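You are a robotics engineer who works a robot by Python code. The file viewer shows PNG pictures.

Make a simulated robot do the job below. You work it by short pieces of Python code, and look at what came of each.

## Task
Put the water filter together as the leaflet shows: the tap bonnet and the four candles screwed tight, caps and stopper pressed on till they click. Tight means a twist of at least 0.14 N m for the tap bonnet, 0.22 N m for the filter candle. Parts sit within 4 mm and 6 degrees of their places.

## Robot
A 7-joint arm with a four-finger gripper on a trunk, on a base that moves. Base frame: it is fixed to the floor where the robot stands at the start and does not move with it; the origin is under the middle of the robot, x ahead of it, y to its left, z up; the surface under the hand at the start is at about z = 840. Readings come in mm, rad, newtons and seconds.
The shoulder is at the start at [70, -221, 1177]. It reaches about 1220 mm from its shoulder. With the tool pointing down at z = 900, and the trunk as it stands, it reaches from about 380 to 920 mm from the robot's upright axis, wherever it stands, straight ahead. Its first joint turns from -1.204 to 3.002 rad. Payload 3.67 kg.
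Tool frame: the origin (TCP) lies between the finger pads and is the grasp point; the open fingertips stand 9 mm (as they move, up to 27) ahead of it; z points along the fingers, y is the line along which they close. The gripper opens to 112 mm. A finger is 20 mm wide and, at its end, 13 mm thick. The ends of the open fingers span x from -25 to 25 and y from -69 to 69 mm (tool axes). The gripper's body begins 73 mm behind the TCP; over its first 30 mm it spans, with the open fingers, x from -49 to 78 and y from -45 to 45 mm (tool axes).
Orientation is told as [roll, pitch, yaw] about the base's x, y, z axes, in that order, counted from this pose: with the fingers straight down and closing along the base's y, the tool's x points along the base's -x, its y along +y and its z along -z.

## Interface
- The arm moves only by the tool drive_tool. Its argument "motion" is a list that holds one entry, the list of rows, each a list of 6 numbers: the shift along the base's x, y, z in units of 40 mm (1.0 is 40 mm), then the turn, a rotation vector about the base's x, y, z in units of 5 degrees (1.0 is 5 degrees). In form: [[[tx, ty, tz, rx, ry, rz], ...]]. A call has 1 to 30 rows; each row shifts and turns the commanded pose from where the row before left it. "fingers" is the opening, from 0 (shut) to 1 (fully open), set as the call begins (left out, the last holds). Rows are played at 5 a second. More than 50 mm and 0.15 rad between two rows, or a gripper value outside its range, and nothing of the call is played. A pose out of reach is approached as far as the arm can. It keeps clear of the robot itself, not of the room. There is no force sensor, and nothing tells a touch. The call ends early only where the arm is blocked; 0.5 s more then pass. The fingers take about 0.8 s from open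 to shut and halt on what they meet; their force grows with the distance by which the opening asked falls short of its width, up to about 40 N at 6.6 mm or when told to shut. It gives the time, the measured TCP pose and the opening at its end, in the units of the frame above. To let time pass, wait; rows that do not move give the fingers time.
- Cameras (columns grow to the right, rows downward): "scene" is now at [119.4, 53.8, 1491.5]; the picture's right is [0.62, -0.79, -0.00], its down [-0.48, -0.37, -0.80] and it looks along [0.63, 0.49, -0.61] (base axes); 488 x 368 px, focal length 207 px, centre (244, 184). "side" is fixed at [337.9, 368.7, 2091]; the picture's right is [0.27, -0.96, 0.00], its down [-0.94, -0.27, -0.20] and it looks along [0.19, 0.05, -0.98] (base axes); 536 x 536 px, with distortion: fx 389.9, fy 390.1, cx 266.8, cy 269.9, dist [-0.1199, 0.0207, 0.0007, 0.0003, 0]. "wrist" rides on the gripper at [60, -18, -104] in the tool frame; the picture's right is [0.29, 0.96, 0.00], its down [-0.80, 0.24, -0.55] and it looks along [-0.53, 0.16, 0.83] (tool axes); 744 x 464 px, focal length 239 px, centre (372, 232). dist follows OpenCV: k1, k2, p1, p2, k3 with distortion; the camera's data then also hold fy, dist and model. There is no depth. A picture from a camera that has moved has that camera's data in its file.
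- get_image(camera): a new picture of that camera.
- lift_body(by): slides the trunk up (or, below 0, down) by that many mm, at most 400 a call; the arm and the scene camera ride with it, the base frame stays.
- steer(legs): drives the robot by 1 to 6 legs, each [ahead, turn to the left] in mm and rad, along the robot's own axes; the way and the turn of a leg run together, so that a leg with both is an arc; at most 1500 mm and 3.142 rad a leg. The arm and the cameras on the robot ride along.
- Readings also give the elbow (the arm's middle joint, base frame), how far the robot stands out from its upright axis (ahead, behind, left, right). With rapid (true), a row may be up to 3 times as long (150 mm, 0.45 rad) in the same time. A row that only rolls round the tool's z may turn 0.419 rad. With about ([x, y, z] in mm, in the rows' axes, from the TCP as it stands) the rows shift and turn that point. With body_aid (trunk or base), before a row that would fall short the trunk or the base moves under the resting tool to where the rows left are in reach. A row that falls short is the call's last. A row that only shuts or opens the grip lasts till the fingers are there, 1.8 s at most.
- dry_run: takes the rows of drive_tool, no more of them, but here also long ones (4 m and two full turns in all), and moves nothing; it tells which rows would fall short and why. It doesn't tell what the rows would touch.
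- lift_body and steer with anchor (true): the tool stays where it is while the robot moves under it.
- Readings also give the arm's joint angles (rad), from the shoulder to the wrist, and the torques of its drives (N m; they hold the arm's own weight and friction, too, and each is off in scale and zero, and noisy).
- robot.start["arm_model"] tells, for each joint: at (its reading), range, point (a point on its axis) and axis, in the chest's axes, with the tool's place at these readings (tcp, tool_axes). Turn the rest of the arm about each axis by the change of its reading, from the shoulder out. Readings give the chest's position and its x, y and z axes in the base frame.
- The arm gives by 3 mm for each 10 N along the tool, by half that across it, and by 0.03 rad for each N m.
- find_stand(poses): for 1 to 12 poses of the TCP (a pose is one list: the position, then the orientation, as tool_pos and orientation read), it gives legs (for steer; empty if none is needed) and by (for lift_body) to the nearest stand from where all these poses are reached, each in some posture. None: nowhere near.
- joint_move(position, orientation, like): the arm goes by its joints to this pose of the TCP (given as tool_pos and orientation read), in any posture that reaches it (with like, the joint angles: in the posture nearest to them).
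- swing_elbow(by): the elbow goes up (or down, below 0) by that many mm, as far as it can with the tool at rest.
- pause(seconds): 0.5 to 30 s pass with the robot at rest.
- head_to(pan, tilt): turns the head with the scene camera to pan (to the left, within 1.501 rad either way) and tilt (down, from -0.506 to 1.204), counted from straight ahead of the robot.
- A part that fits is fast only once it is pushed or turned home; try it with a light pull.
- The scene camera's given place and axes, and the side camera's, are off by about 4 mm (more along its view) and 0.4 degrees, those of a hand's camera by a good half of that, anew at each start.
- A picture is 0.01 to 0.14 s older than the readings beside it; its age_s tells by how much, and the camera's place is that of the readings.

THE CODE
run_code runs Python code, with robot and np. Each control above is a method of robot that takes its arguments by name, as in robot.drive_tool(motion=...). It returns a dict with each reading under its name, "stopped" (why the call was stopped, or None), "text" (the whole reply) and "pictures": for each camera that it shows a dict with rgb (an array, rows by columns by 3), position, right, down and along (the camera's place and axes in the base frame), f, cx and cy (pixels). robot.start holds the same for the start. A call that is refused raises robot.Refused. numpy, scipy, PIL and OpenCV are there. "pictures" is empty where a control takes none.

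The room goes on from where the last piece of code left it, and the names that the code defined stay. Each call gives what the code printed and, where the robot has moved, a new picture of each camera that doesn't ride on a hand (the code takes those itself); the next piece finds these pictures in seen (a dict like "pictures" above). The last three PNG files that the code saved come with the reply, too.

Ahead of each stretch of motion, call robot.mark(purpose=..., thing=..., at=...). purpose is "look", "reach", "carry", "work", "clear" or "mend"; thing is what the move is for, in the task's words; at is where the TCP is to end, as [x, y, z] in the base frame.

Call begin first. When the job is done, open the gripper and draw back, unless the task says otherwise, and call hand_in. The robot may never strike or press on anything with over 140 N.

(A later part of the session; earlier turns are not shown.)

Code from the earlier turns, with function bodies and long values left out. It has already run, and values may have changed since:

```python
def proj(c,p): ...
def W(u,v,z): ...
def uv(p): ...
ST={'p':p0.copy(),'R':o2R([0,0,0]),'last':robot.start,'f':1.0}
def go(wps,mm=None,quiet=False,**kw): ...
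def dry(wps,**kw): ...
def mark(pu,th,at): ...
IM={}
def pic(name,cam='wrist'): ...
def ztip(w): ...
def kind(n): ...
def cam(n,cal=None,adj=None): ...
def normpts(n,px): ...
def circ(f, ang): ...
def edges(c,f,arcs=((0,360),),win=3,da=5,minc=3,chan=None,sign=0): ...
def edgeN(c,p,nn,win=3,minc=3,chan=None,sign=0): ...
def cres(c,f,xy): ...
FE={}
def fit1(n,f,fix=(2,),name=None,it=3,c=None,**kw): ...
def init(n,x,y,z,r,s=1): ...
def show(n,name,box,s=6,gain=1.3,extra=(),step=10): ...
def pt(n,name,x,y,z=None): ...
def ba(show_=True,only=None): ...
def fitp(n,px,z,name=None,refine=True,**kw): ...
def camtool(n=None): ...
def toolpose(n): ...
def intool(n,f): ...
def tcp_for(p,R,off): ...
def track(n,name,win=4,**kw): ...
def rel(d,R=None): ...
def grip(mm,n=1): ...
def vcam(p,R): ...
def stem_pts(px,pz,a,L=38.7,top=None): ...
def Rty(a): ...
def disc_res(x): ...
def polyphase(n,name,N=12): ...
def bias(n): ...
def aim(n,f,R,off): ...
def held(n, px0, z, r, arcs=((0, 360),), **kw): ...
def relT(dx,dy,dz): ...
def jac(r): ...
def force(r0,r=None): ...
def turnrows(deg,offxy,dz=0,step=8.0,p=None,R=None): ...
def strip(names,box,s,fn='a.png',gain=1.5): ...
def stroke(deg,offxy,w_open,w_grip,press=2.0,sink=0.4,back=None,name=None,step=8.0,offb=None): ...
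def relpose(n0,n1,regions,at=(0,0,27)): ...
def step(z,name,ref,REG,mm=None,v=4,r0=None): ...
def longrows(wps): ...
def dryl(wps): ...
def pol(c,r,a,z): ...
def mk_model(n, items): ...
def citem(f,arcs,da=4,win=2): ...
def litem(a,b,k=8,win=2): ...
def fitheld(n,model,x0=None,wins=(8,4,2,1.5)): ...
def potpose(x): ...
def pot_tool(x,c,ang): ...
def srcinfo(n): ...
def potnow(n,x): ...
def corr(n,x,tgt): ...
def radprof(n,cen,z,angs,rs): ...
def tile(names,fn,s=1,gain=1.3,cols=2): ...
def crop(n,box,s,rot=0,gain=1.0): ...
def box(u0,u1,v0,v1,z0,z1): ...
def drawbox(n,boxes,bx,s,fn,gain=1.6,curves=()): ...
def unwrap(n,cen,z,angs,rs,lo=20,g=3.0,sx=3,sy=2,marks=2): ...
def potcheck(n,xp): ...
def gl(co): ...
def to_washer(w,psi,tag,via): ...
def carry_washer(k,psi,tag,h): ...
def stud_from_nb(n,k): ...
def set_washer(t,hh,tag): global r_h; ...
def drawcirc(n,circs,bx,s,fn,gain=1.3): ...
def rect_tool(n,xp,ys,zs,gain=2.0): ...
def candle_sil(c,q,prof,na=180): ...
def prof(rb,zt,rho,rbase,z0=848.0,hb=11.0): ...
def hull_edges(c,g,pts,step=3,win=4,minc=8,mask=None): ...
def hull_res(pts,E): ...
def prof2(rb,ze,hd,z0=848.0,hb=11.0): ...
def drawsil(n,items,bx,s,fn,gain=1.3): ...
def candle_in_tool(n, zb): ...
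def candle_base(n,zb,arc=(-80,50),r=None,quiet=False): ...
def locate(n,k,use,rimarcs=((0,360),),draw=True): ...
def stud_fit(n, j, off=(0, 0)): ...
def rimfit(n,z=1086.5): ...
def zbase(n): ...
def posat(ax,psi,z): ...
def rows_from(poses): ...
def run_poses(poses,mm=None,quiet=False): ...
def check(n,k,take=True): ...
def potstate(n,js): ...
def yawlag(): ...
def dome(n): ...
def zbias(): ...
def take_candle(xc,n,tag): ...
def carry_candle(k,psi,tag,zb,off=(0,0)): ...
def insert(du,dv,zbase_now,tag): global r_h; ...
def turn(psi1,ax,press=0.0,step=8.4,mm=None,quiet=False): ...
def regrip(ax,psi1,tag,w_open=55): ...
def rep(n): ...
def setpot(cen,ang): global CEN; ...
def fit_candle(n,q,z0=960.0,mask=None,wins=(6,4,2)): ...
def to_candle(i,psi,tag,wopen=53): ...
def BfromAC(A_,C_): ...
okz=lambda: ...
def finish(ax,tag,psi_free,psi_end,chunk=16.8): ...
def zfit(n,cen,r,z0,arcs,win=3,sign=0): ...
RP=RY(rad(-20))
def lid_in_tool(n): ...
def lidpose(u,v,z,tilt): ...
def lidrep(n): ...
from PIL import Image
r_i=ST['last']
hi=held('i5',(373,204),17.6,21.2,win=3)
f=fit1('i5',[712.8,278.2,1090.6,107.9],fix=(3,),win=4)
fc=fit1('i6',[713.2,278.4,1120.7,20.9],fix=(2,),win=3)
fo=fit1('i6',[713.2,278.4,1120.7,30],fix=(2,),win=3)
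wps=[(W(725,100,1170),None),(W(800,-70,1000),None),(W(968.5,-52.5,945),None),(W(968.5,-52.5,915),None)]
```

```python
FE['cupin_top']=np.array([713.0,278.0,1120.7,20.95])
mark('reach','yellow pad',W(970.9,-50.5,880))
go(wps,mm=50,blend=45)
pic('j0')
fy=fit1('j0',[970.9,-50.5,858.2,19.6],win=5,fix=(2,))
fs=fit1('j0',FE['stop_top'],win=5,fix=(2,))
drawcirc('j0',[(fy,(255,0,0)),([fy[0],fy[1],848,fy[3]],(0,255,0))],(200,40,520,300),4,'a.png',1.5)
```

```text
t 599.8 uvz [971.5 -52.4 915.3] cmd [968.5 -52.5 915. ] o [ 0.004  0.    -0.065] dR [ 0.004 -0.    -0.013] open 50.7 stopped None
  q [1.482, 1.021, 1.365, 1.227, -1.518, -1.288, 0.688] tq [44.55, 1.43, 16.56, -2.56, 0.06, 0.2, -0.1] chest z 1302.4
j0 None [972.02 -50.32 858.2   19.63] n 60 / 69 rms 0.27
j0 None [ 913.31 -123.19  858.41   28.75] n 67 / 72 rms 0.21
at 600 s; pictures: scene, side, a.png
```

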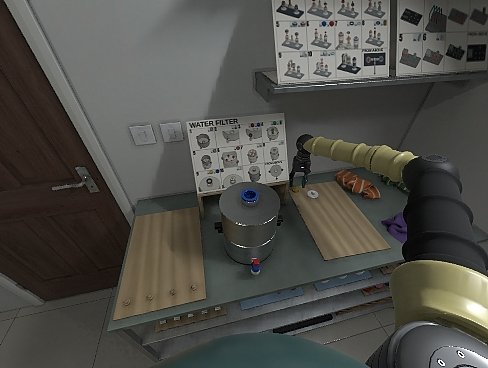

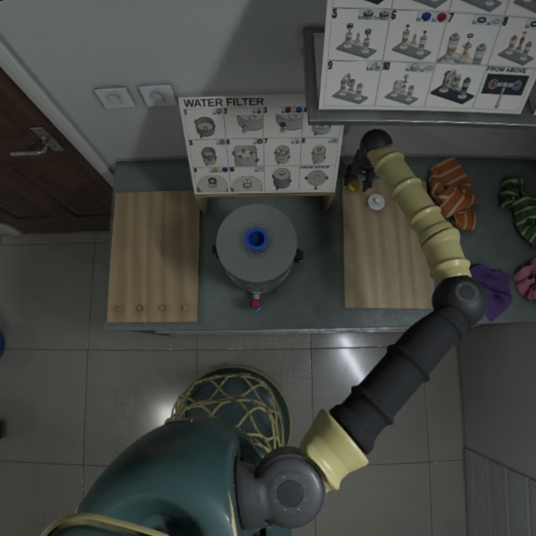

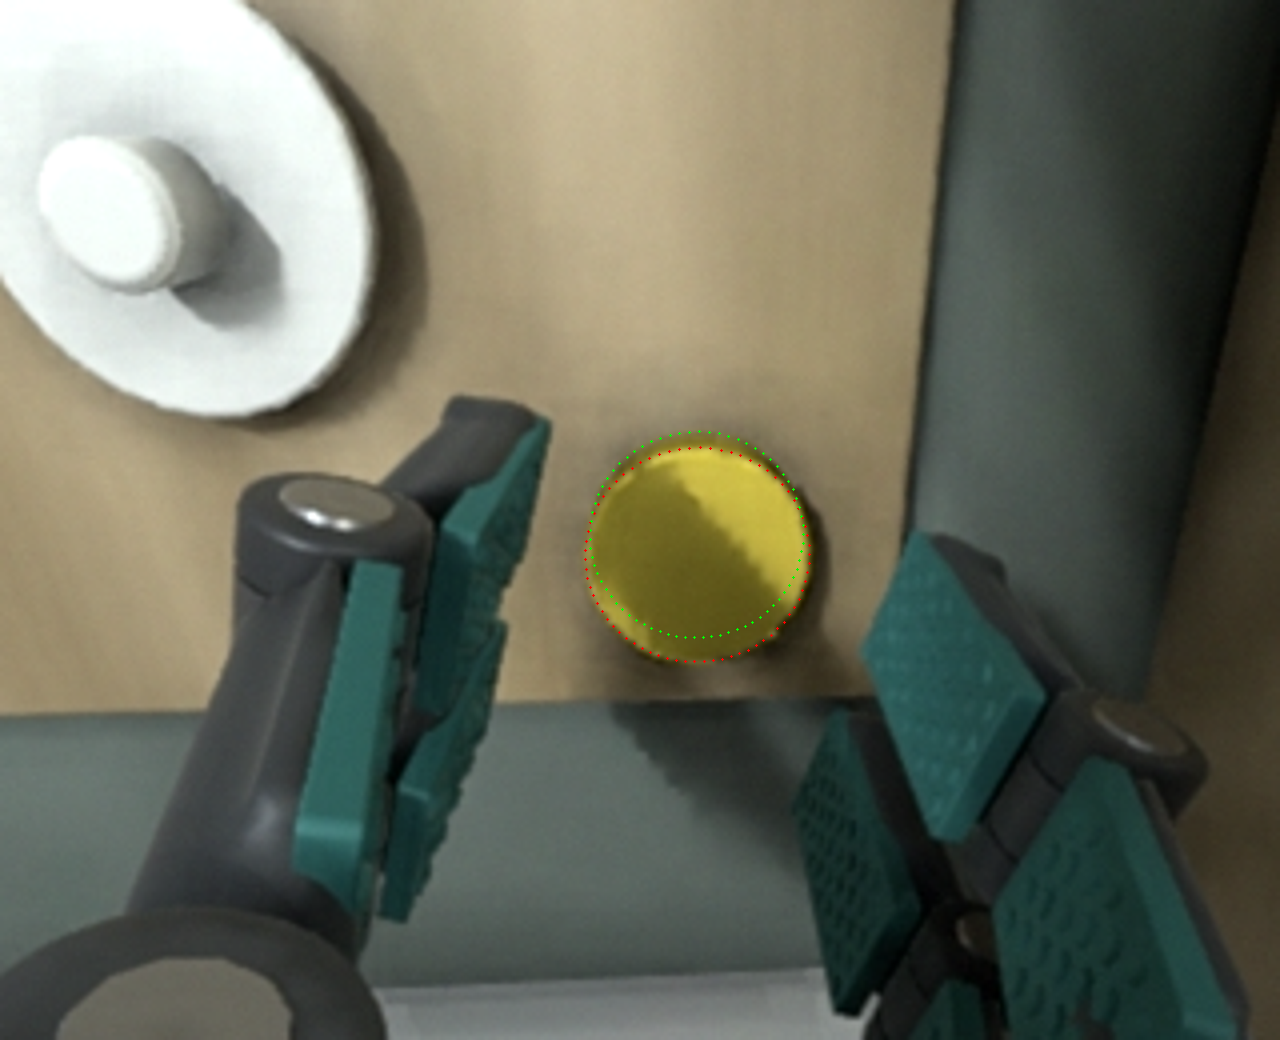

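```python
print(ztip(38))
t=aim('j0',[972.0,-50.3,858.2],RP,(-0.5,-0.3,21.8)); print(uv(t))
go([(t,None)],mm=47,v=18)
pic('j1o'); f=fit1('j1o',[972,-50.3,858.2,19.6],fix=(2,),win=3); print('in tool',intool('j1o',f[:3]))
drawcirc('j1o',[(f,(255,0,0)),([f[0],f[1],848,f[3]],(0,255,0))],(290,120,470,270),6,'a.png',1.5)
```

```text
26.861046459064426
[968.33204987 -50.36636732 880.47419009]
t 600.7 uvz [971.4 -48.2 880.6] cmd [968.3 -50.4 880.5] o [ 0.004  0.    -0.065] dR [ 0.004 -0.    -0.013] open 47.0 stopped None
  q [1.452, 1.0, 1.34, 1.203, -1.508, -1.237, 0.684] tq [43.85, 2.64, 15.03, -2.24, 0.04, 0.04, -0.29] chest z 1302.4
j1o None [972.44 -49.8  858.2   19.73] n 63 / 69 rms 0.3
in tool [-0.98678748 -0.8978824  21.7530962 ]
at 601 s; pictures: scene, side, a.png
```

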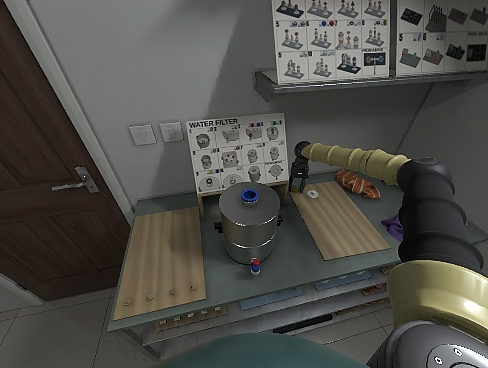

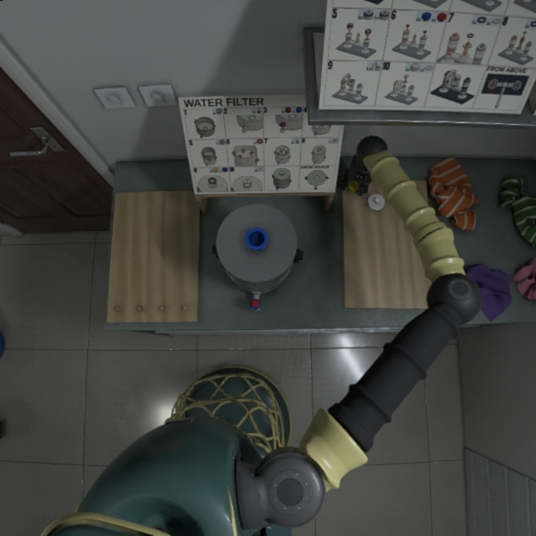

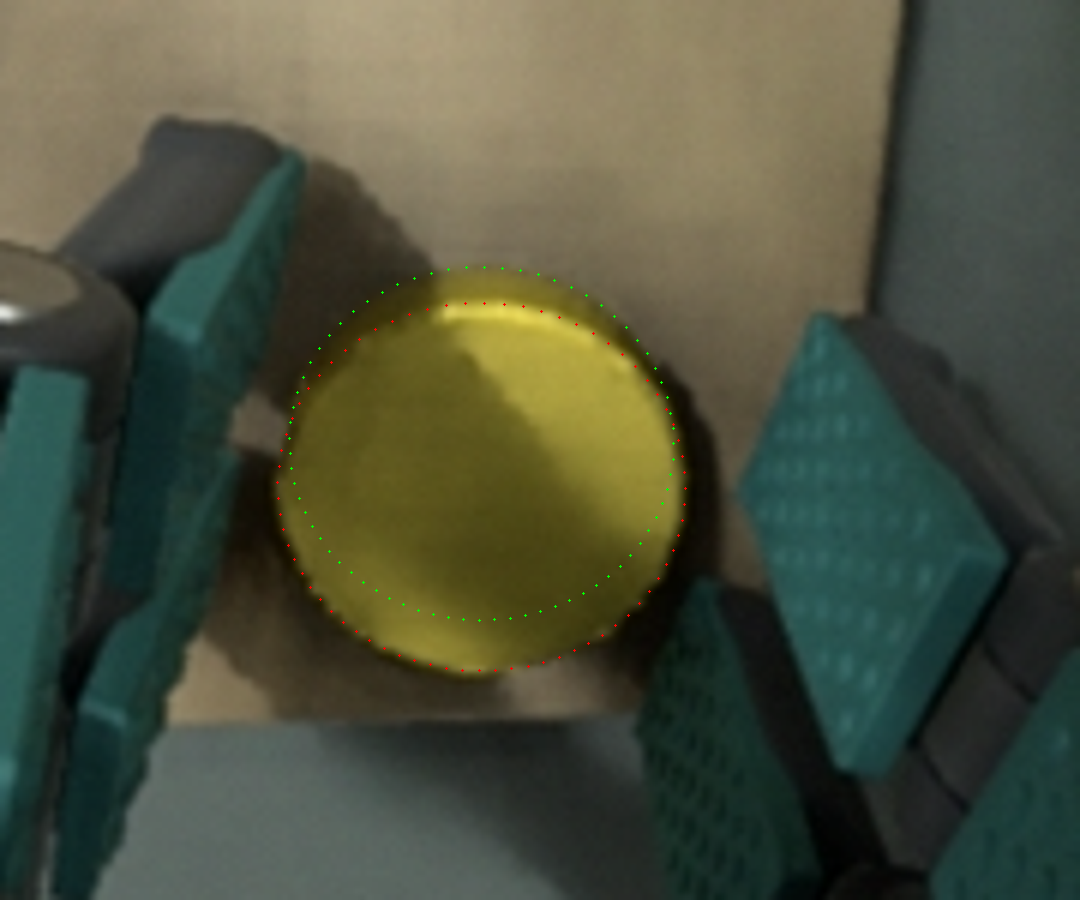

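```python
grip(34.5,1)
pic('j1g'); hp=held('j1g',(370,200),21.8,19.7,win=3); print(hp)
crop('j1g',(290,120,470,270),6,0,1.5).save('a.png')
```

```text
t 602.0 uvz [971.1 -47.9 880.3] cmd [968.3 -50.4 880.5] o [ 0.004  0.002 -0.064] dR [ 0.004  0.002 -0.012] open 38.1 stopped None
  q [1.452, 1.0, 1.34, 1.203, -1.506, -1.237, 0.684] tq [43.81, 3.48, 16.48, -1.82, -0.01, 0.11, -0.1] chest z 1302.4
j1g None [ -0.41   0.38 -21.8   19.73] n 65 / 70 rms 0.36
[-0.4130143  -0.3773573  21.8        19.73122398]
at 602 s; pictures: scene, side, a.png
```

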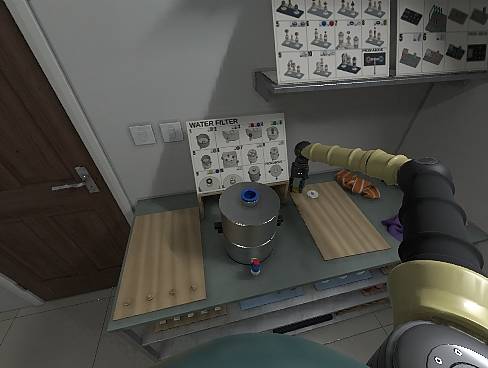

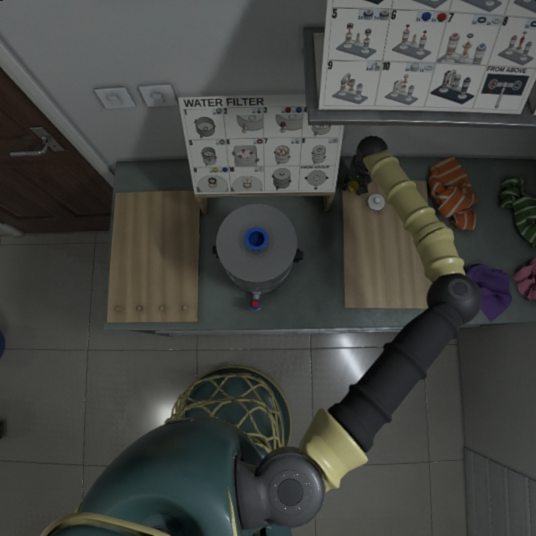

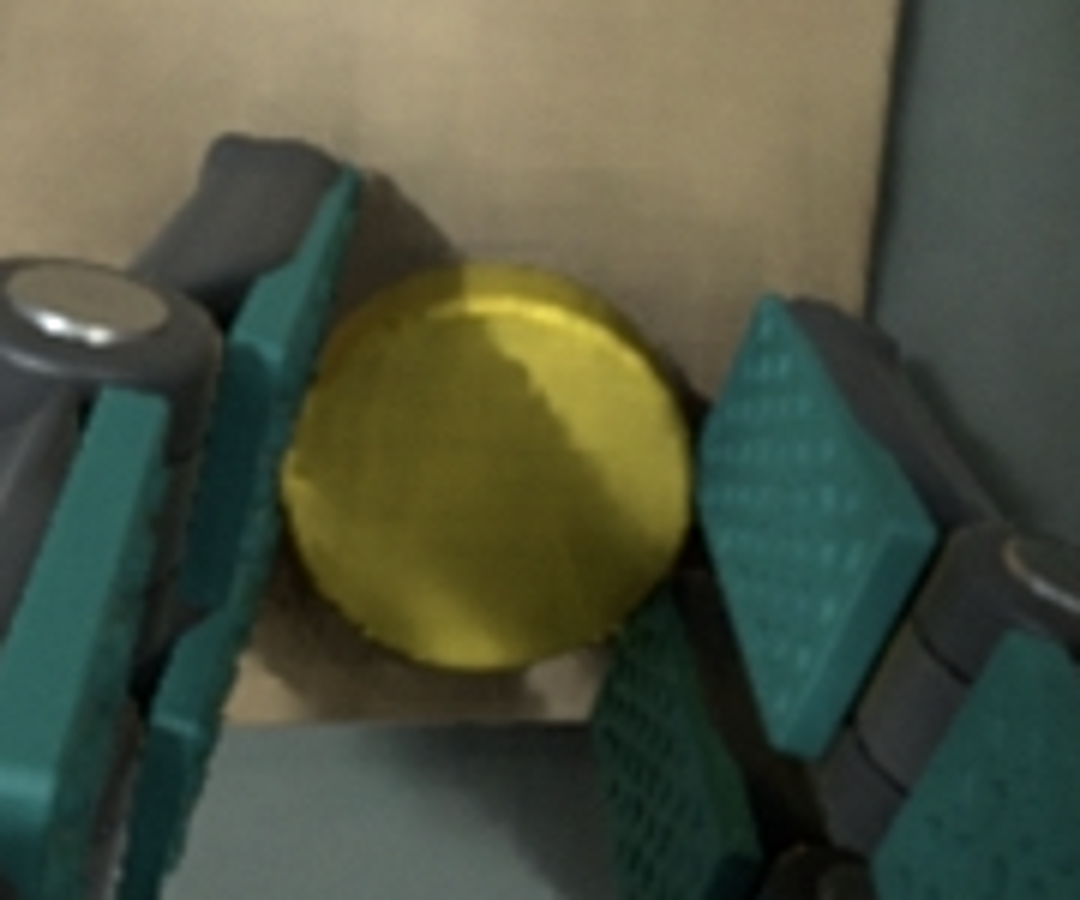

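```python
HP=np.array([-0.4,-0.4,32.0])
t=aim('i4',[713.0,278.4,1120.7+6],RP,HP); tu=uv(t); print(tu)
mark('carry','yellow pad',t-np.array([0,0,10]))
go([(W(968.3,-51,930),None),(W(800,-70,1005),None),(W(725,100,1170),None),(W(tu[0],tu[1],1182),None),(t,None)],blend=40)
pic('j2'); r_j=ST['last']
hp=held('j2',(370,200),21.8,19.7,win=3); print(hp)
f=fit1('j2',[713,278.2,1090.6,107.9],fix=(3,),win=4); print('cup by lid',intool('j2',[f[0],f[1],f[2]+30.1]))
fo=fit1('j2',[f[0],f[1],f[2]+30.1,30],fix=(2,3),win=2); print('cup',intool('j2',fo[:3]))
drawcirc('j2',[([f[0],f[1],f[2]+30.1,20.95],(255,0,0)),(fo,(0,255,0))],(280,110,470,270),6,'a.png',1.5)
```

```text
[ 709.67368497  277.48292428 1157.9277227 ]
t 606.4 uvz [ 712.3  279.  1159.8] cmd [ 709.7  277.5 1157.9] o [ 0.002 -0.002 -0.066] dR [ 0.002 -0.002 -0.014] open 38.1 stopped None
  q [1.794, 1.014, 1.464, 2.136, -1.431, -1.578, 1.602] tq [37.35, -5.54, 17.3, -2.22, 0.18, 0.05, -0.1] chest z 1309.7
j2 None [ -0.62   0.51 -21.8   19.7 ] n 43 / 66 rms 0.48
[-0.6204455  -0.50629866 21.8        19.70458963]
j2 None [ 713.4   278.75 1091.21  107.9 ] n 44 / 46 rms 0.27
cup by lid [-1.05781045  0.21369092 38.37258671]
j2 None [ 714.24  279.35 1121.31   30.  ] n 38 / 55 rms 0.41
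cup [-1.62821512  1.07842971 38.37537167]
at 606 s; pictures: scene, side, a.png
```

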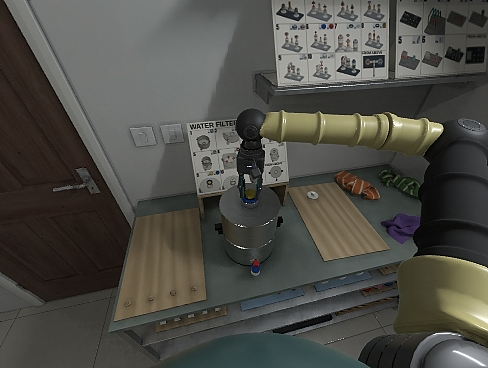

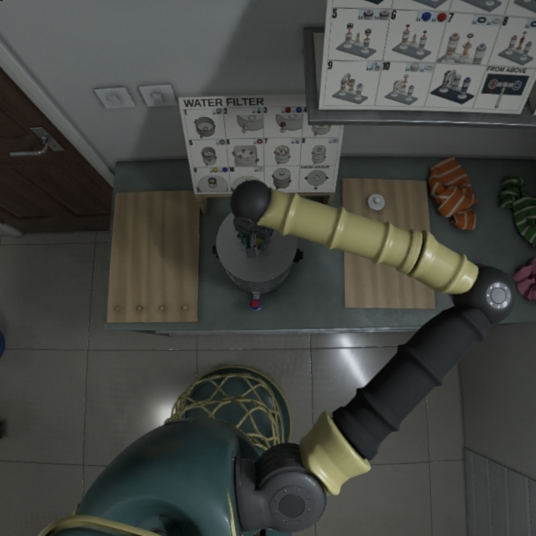

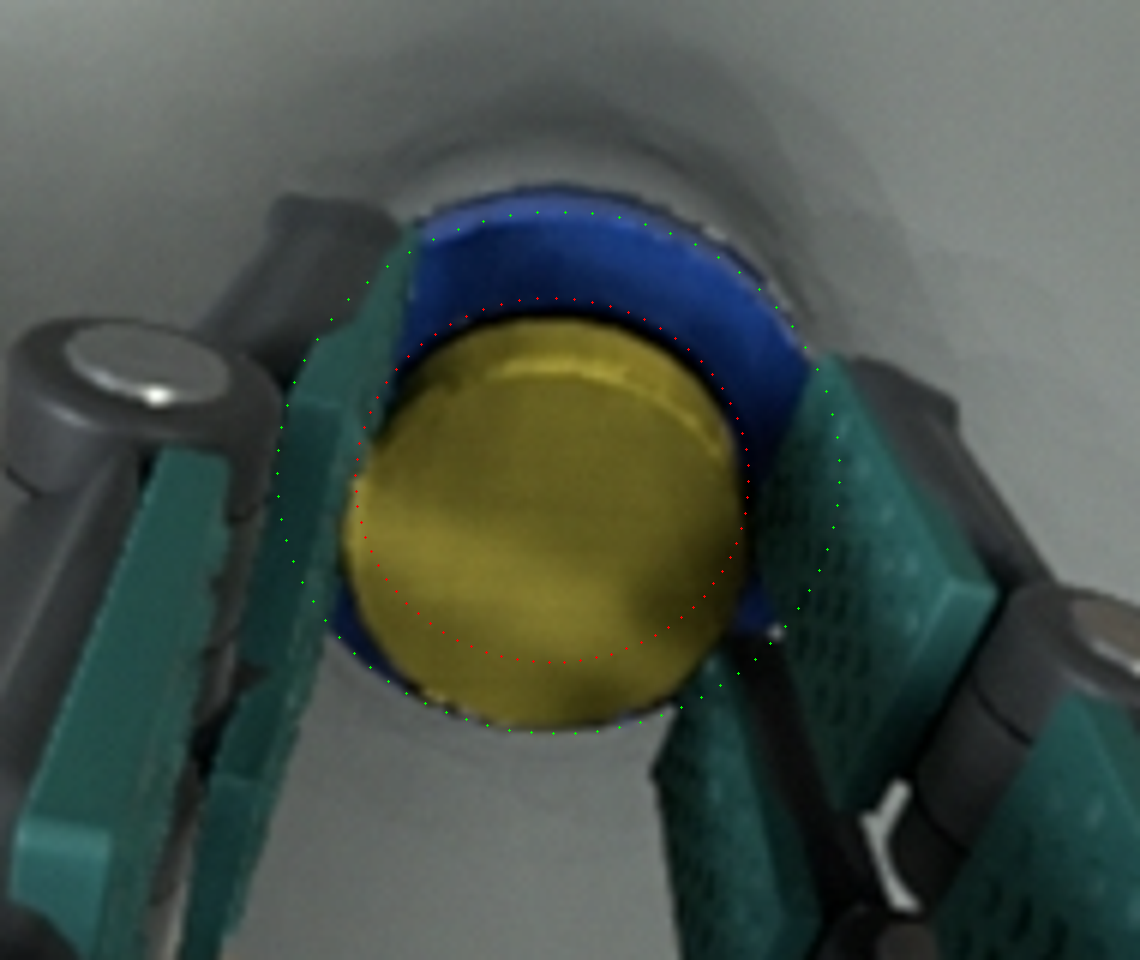

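```python
go([(relT(-0.9,0.7,-4),None),(relT(-0.9,0.7,-10.7),None)],v=6)
pic('j3'); print('F',force(r_j))
hp=held('j3',(370,200),21.8,19.7,win=3); print(hp)
f=fit1('j3',[713,278.2,1090.6,107.9],fix=(3,),win=4); print('cup by lid',intool('j3',[f[0],f[1],f[2]+30.1]))
drawcirc('j3',[([f[0],f[1],f[2]+30.1,20.95],(255,0,0))],(280,110,470,270),6,'a.png',1.7)
```

```text
t 607.1 uvz [ 712.5  278.9 1149.5] cmd [ 710.8  277.8 1147.2] o [ 0.002 -0.002 -0.066] dR [ 0.002 -0.002 -0.014] open 38.1 stopped None
  q [1.766, 1.014, 1.471, 2.136, -1.452, -1.571, 1.604] tq [37.07, -5.33, 17.63, -2.74, -0.03, 0.2, -0.08] chest z 1310.8
F [-1.2 -0.2 -0. ]
j3 None [ -0.43   0.46 -21.8   19.77] n 60 / 70 rms 0.34
[-0.43192646 -0.45710931 21.8        19.76659237]
j3 None [ 712.58  278.6  1090.47  107.9 ] n 45 / 47 rms 0.28
cup by lid [ 0.06171263 -0.55314818 27.87446751]
at 607 s; pictures: scene, side, a.png
```

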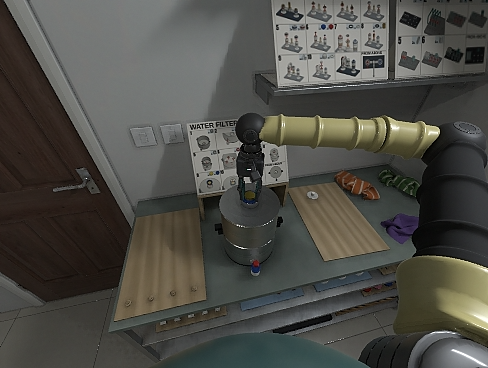

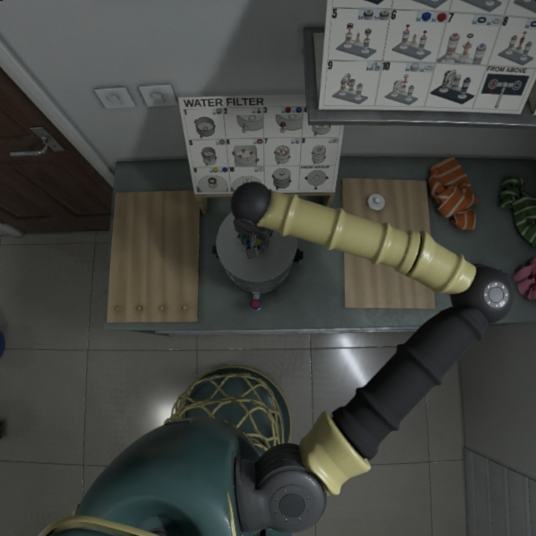

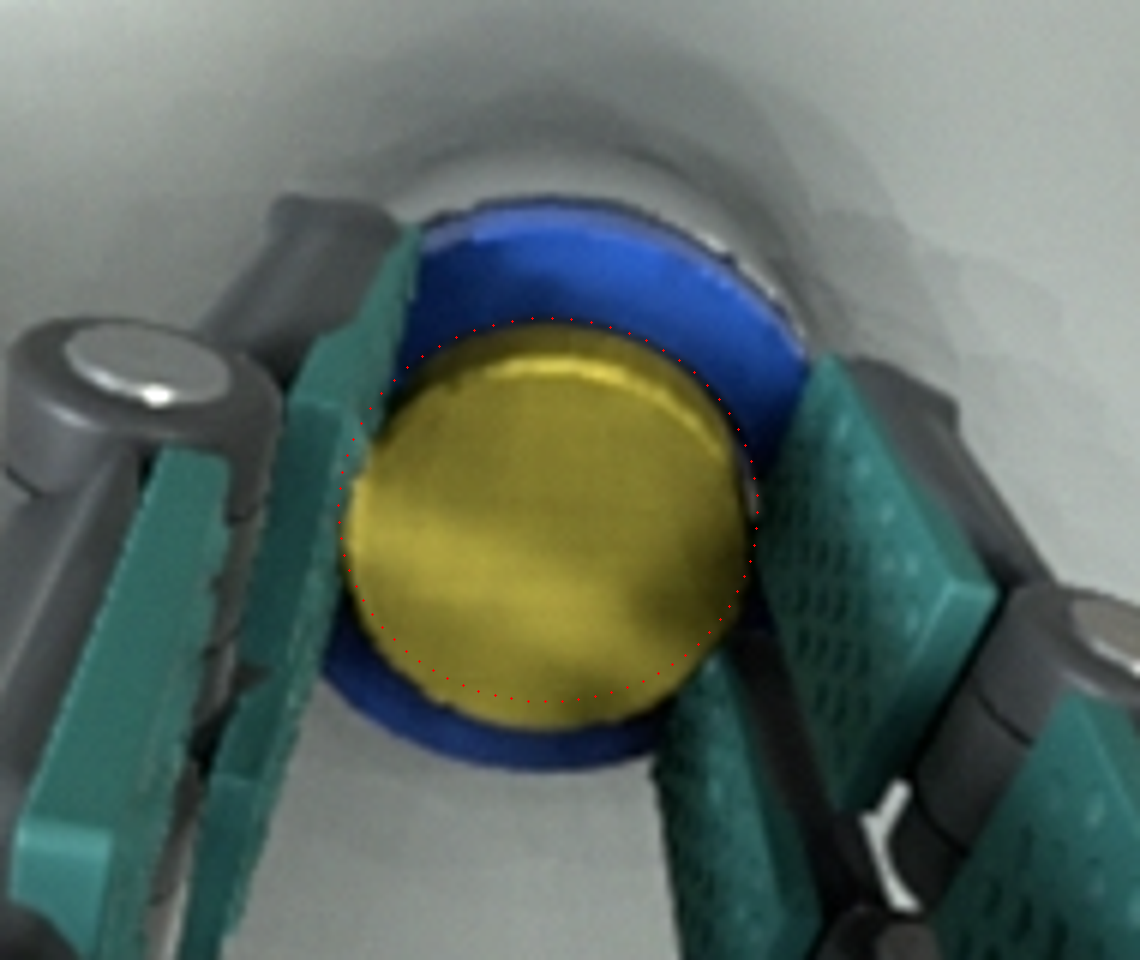

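```python
mark('clear','yellow pad',W(710.8,277.8,1175))
grip(46,1)
pic('j4o')
go([(W(710.8,277.8,1175),None)],v=25)
pic('j5')
f=fit1('j5',[713,278.2,1090.6,107.9],fix=(3,),win=4)
fc=fit1('j5',[f[0],f[1],f[2]+30.1,20.95],fix=(2,),win=2)
strip(['j4o','j5'],(305,120,440,255),6,'a.png',1.9)
```

```text
t 607.6 uvz [ 711.9  278.5 1149. ] cmd [ 710.8  277.8 1147.2] o [ 0.004 -0.002 -0.066] dR [ 0.004 -0.002 -0.014] open 45.9 stopped None
  q [1.766, 1.016, 1.471, 2.138, -1.452, -1.569, 1.604] tq [35.76, -4.27, 16.84, -2.27, -0.02, -0.1, -0.04] chest z 1310.7
t 608.6 uvz [ 712.6  278.2 1174.8] cmd [ 710.8  277.8 1175. ] o [ 0.004 -0.002 -0.066] dR [ 0.004 -0.002 -0.014] open 45.9 stopped None
  q [1.806, 1.012, 1.48, 2.128, -1.41, -1.595, 1.599] tq [35.36, -7.05, 17.81, -3.78, 0.06, 0.13, -0.25] chest z 1310.7
j5 None [ 712.76  278.28 1090.34  107.9 ] n 46 / 52 rms 0.24
j5 None [ 712.18  277.32 1120.44   20.95] n 53 / 71 rms 0.3
at 609 s; pictures: scene, side, a.png
```

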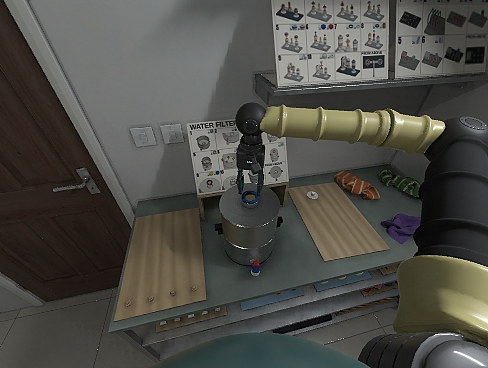

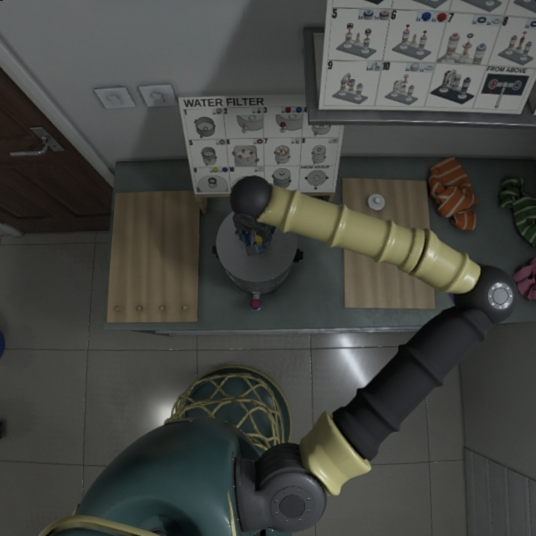

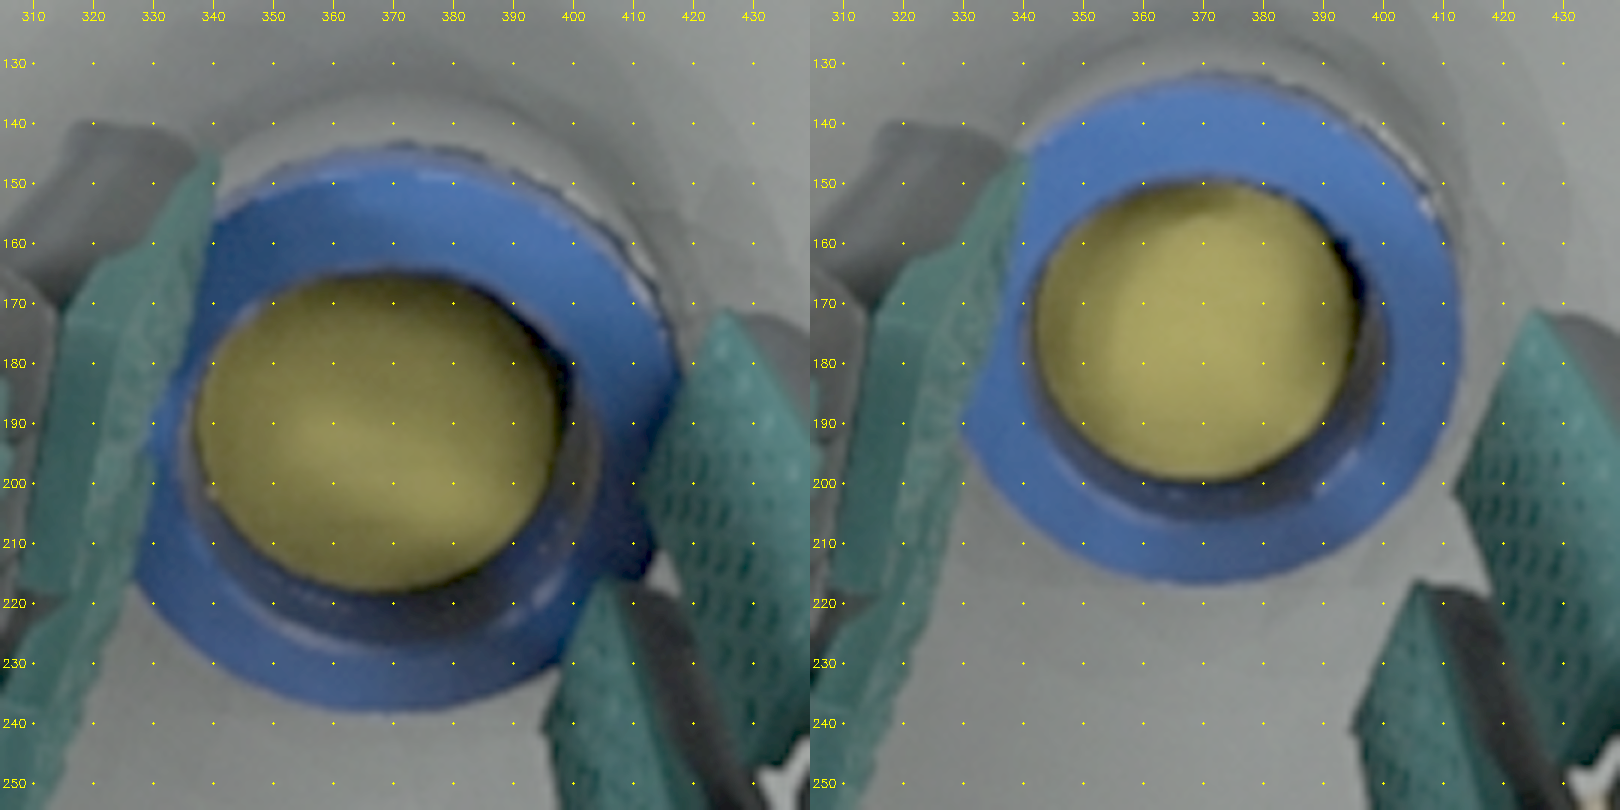

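```python
res={}
for n in ('j4o','j5'):
    fl=fit1(n,[713,278.2,1090.6,107.9],fix=(3,),win=4)
    fp=fit1(n,[fl[0],fl[1]-1,fl[2]+30.1-10,19.7],fix=(3,),win=4,arcs=((-110,110),))
    print(n,'pad rel lid centre',(fp[:3]-fl[:3]-[0,0,30.1]).round(2)); res[n]=(fl,fp)
ims=[drawcirc(n,[(res[n][1],(255,0,0)),([res[n][0][0],res[n][0][1],res[n][0][2]+30.1,21],(0,255,0))],(305,120,440,255),6,None,1.9) for n in res]
o=Image.new('RGB',(1620,810)); o.paste(ims[0],(0,0)); o.paste(ims[1],(810,0)); o.save('a.png')
c=[]
for n in IM:
    try:
        if IM[n]['rgb'].shape[1]!=744: continue
        cc=cam(n); P=W(*FE['stop_top'][:3]); p=np.array(proj(cc,P[None])).ravel()
        d=np.array(cc['position'])-P; el=np.degrees(np.arcsin(d[2]/np.linalg.norm(d)))
        if 20<p[0]<720 and 10<p[1]<330 and np.linalg.norm(d)<420: c.append((round(el),round(np.linalg.norm(d)),n,p.round().tolist()))
    except Exception as e: pass
print(sorted(c)[:14])
```

```text
j4o None [ 712.67  278.66 1090.4   107.9 ] n 43 / 48 rms 0.3
j4o None [ 715.9   275.58 1104.05   19.7 ] n 40 / 44 rms 0.2
j4o pad rel lid centre [  3.23  -3.08 -16.46]
j5 None [ 712.76  278.28 1090.34  107.9 ] n 46 / 52 rms 0.24
j5 None [ 713.53  275.22 1107.32   19.7 ] n 38 / 43 rms 0.34
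j5 pad rel lid centre [  0.77  -3.06 -13.13]
[(35, 279, 'b0', [336.0, 323.0]), (51, 173, 'i1o', [517.0, 190.0]), (52, 173, 'i1g', [513.0, 190.0]), (53, 155, 'g7', [221.0, 178.0]), (53, 185, 't2', [486.0, 207.0]), (53, 212, 'g1', [330.0, 243.0]), (57, 204, 't1', [473.0, 192.0]), (58, 147, 'j1g', [198.0, 97.0]), (58, 148, 'j1o', [199.0, 97.0]), (58, 176, 'g6', [241.0, 162.0]), (59, 205, 'i0', [486.0, 168.0]), (59, 247, 'g0', [338.0, 217.0]), (65, 176, 'j0', [241.0, 91.0]), (76, 252, 't0', [424.0, 119.0])]
at 609 s; pictures: a.png
```

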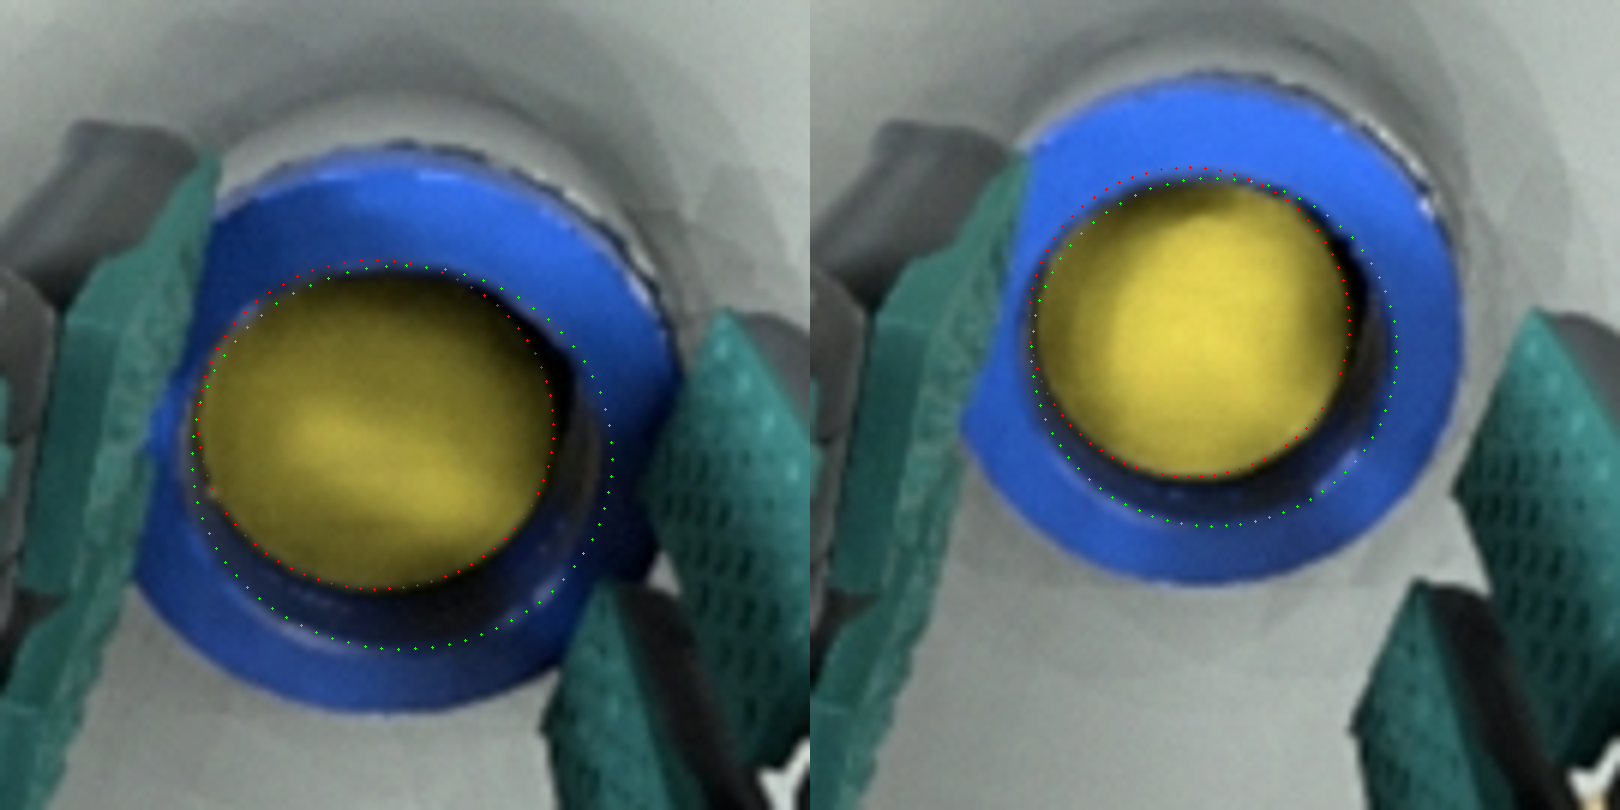

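```python
print([(w,round(ztip(w),2)) for w in (10,13,16,20,26,32)])
mark('reach','white stopper',W(913.2,-123.3,886))
wps=[(W(725,100,1170),None),(W(800,-80,1000),None),(W(910.3,-125,950),None),(W(910.3,-125,922),None)]
go(wps,mm=30,blend=45)
pic('k0')
fs=fit1('k0',FE['stop_top'],win=5,fix=(2,))
fk=fit1('k0',[fs[0],fs[1],873.5,8.3],win=3,fix=(2,))
drawcirc('k0',[(fs,(255,0,0)),(fk,(0,255,0))],(290,100,470,250),6,'a.png',1.0)
n='j1g'; drawcirc(n,[(fit1(n,FE['stop_top'],win=5,fix=(2,)),(255,0,0)),([913.3,-123,855.4,28.8],(0,255,0))],(110,20,280,180),6,'b.png',0.9)
```

```text
[(10, np.float64(26.06)), (13, np.float64(26.32)), (16, np.float64(26.54)), (20, np.float64(26.76)), (26, np.float64(26.96)), (32, np.float64(26.99))]
t 612.5 uvz [ 913.8 -124.1  923.1] cmd [ 910.3 -125.   922. ] o [ 0.004  0.    -0.066] dR [ 0.004 -0.    -0.014] open 30.0 stopped None
  q [1.52, 1.169, 1.307, 1.328, -1.513, -1.262, 0.639] tq [37.73, 2.06, 18.38, -1.55, 0.09, 0.28, -0.15] chest z 1309.0
k0 None [ 912.97 -123.45  858.41   28.87] n 48 / 55 rms 0.28
k0 None [ 913.34 -123.33  873.5     8.99] n 59 / 64 rms 0.24
j1g None [ 913.46 -122.86  858.41   28.89] n 68 / 71 rms 0.23
at 612 s; pictures: scene, side, a.png, b.png
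```

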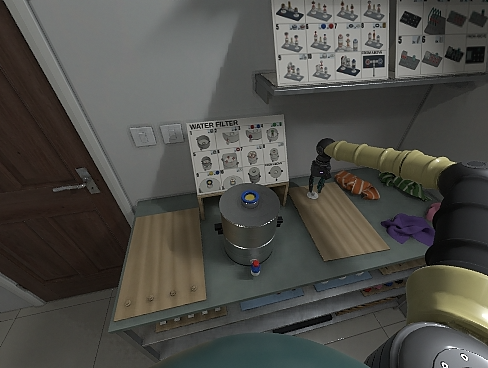

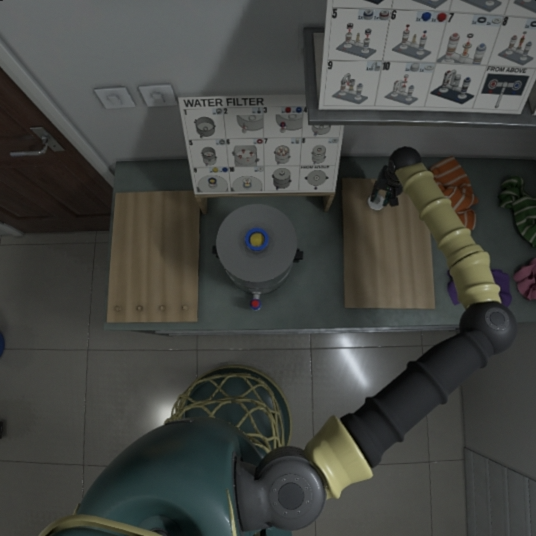

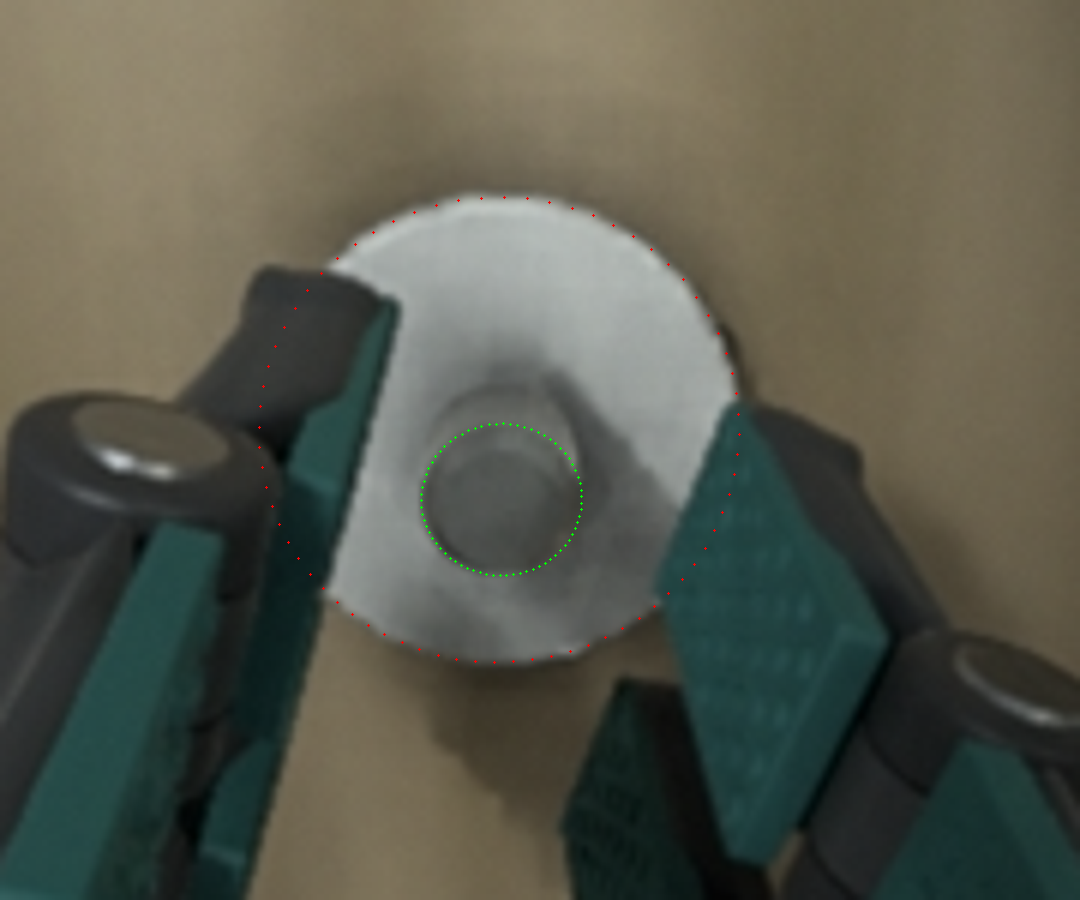

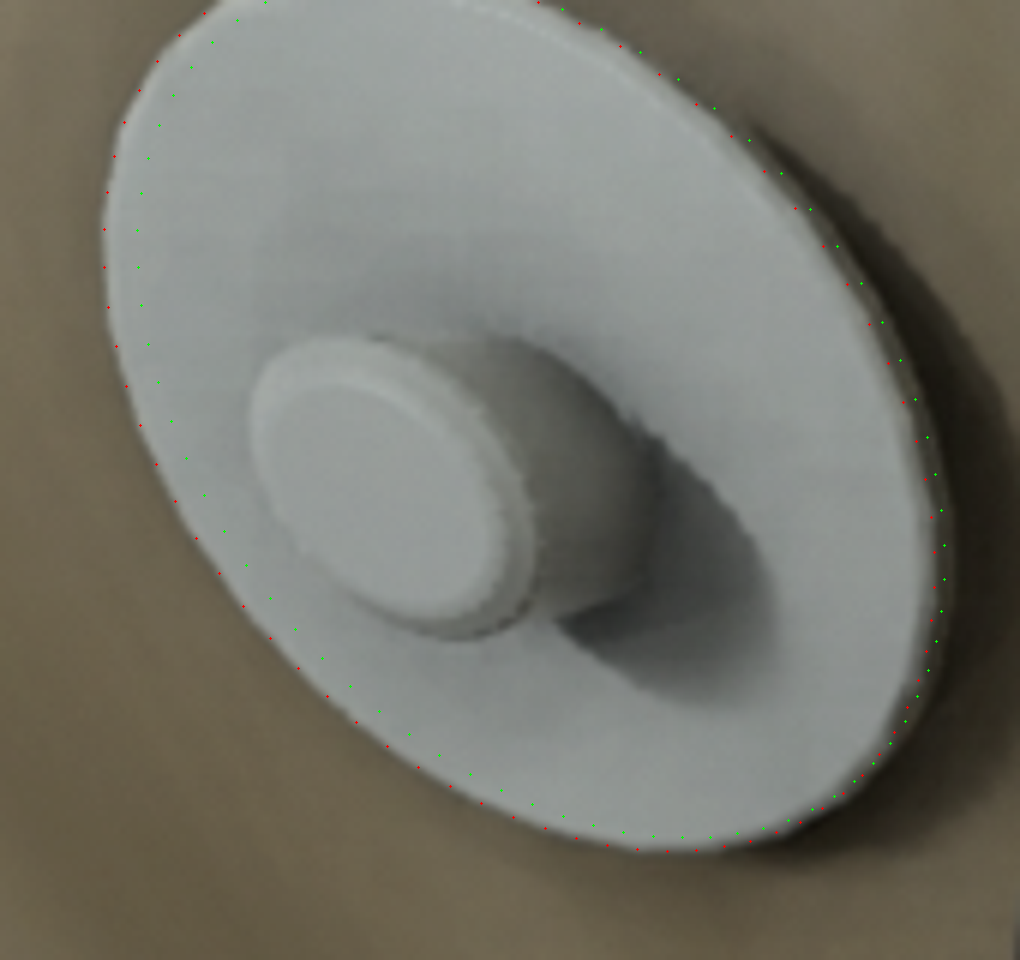

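```python
t=aim('k0',[913.1,-123.4,858.4],RP,(-0.5,-0.3,28.0)); print(uv(t))
go([(t,None)],mm=26,v=18)
pic('k1o'); f=fit1('k1o',[913.1,-123.4,858.4,28.87],fix=(2,3),win=3); print('in tool',intool('k1o',f[:3]))
f2=fit1('k1o',[913.1,-123.4,858.4,28.87],fix=(3,),win=3); print('in tool',intool('k1o',f2[:3]))
drawcirc('k1o',[(f,(255,0,0)),([f[0],f[1],873.5,9],(0,255,0))],(290,120,470,270),6,'a.png',1.2)
```

```text
[ 909.11515392 -123.44990866  886.30862794]
t 613.3 uvz [ 911.8 -122.2  887. ] cmd [ 909.1 -123.4  886.3] o [ 0.004  0.    -0.066] dR [ 0.004 -0.    -0.014] open 25.9 stopped None
  q [1.48, 1.152, 1.299, 1.309, -1.511, -1.215, 0.637] tq [37.59, 3.15, 16.58, -3.0, 0.04, 0.24, -0.07] chest z 1306.9
k1o None [ 912.86 -122.08  858.4    28.87] n 32 / 38 rms 0.4
in tool [-0.60014161 -0.08901843 27.64605323]
k1o None [ 912.62 -122.22  858.9    28.87] n 31 / 42 rms 0.37
in tool [-0.42543885 -0.30588298 27.14344404]
at 613 s; pictures: scene, side, a.png
```

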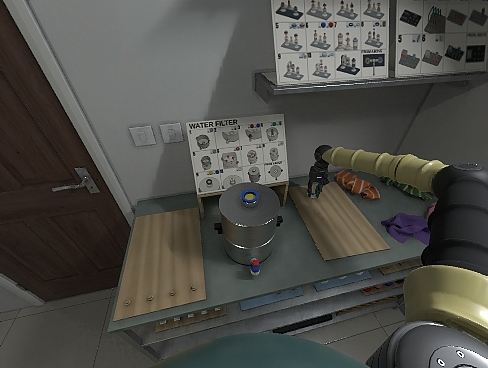

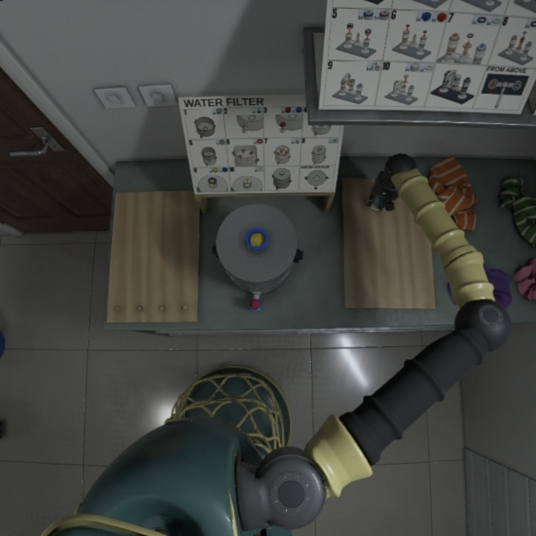

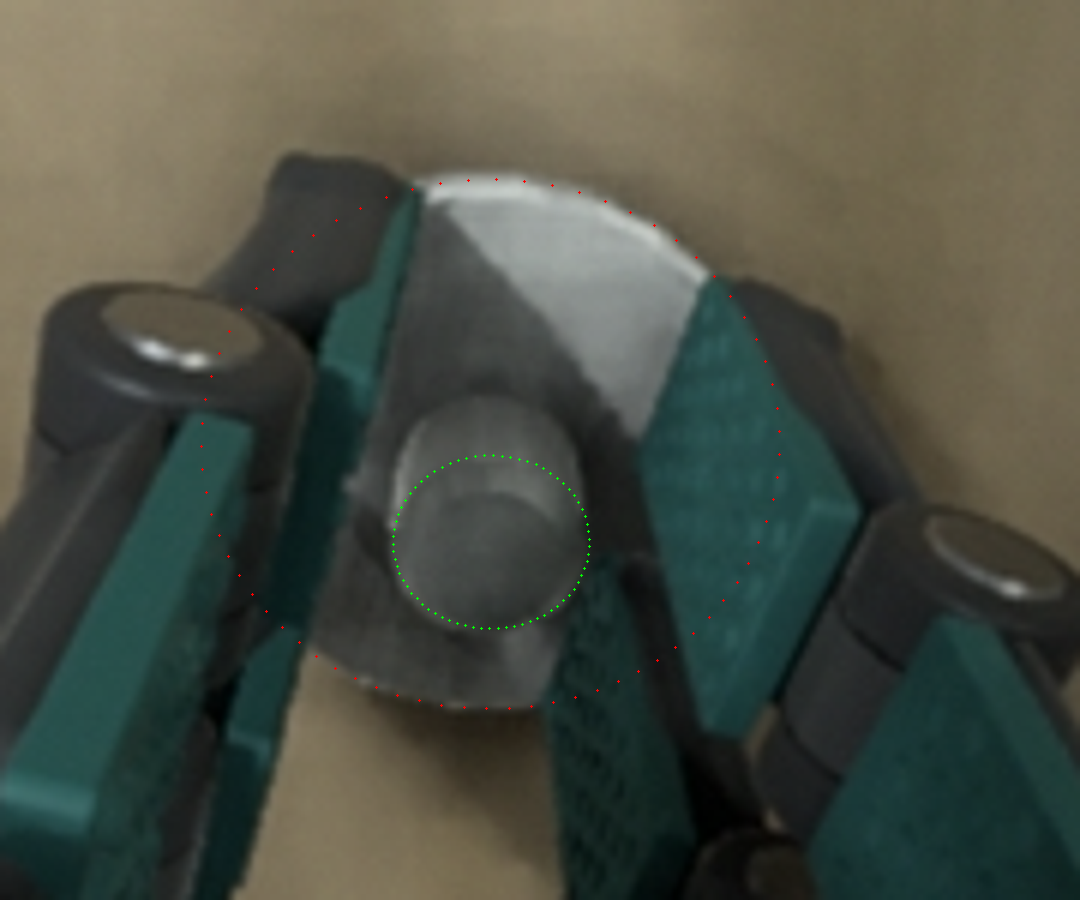

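```python
grip(0,1)
pic('k1g'); hs=held('k1g',(371,194),27.5,28.87,win=3,fix=(2,3),arcs=((-18,18),(160,205))); print(hs)
crop('k1g',(290,120,470,270),6,0,1.3).save('a.png')
```

```text
t 614.2 uvz [ 911.7 -122.4  887. ] cmd [ 909.1 -123.4  886.3] o [ 0.004  0.    -0.066] dR [ 0.004 -0.    -0.014] open 14.3 stopped None
  q [1.48, 1.154, 1.299, 1.309, -1.51, -1.215, 0.635] tq [38.96, 3.35, 16.29, -1.79, 0.0, -0.01, -0.11] chest z 1306.0
k1g None [  0.39   0.62 -27.5   28.87] n 12 / 14 rms 0.33
[ 0.39479268 -0.62352963 27.5        28.87      ]
at 614 s; pictures: scene, side, a.png
```

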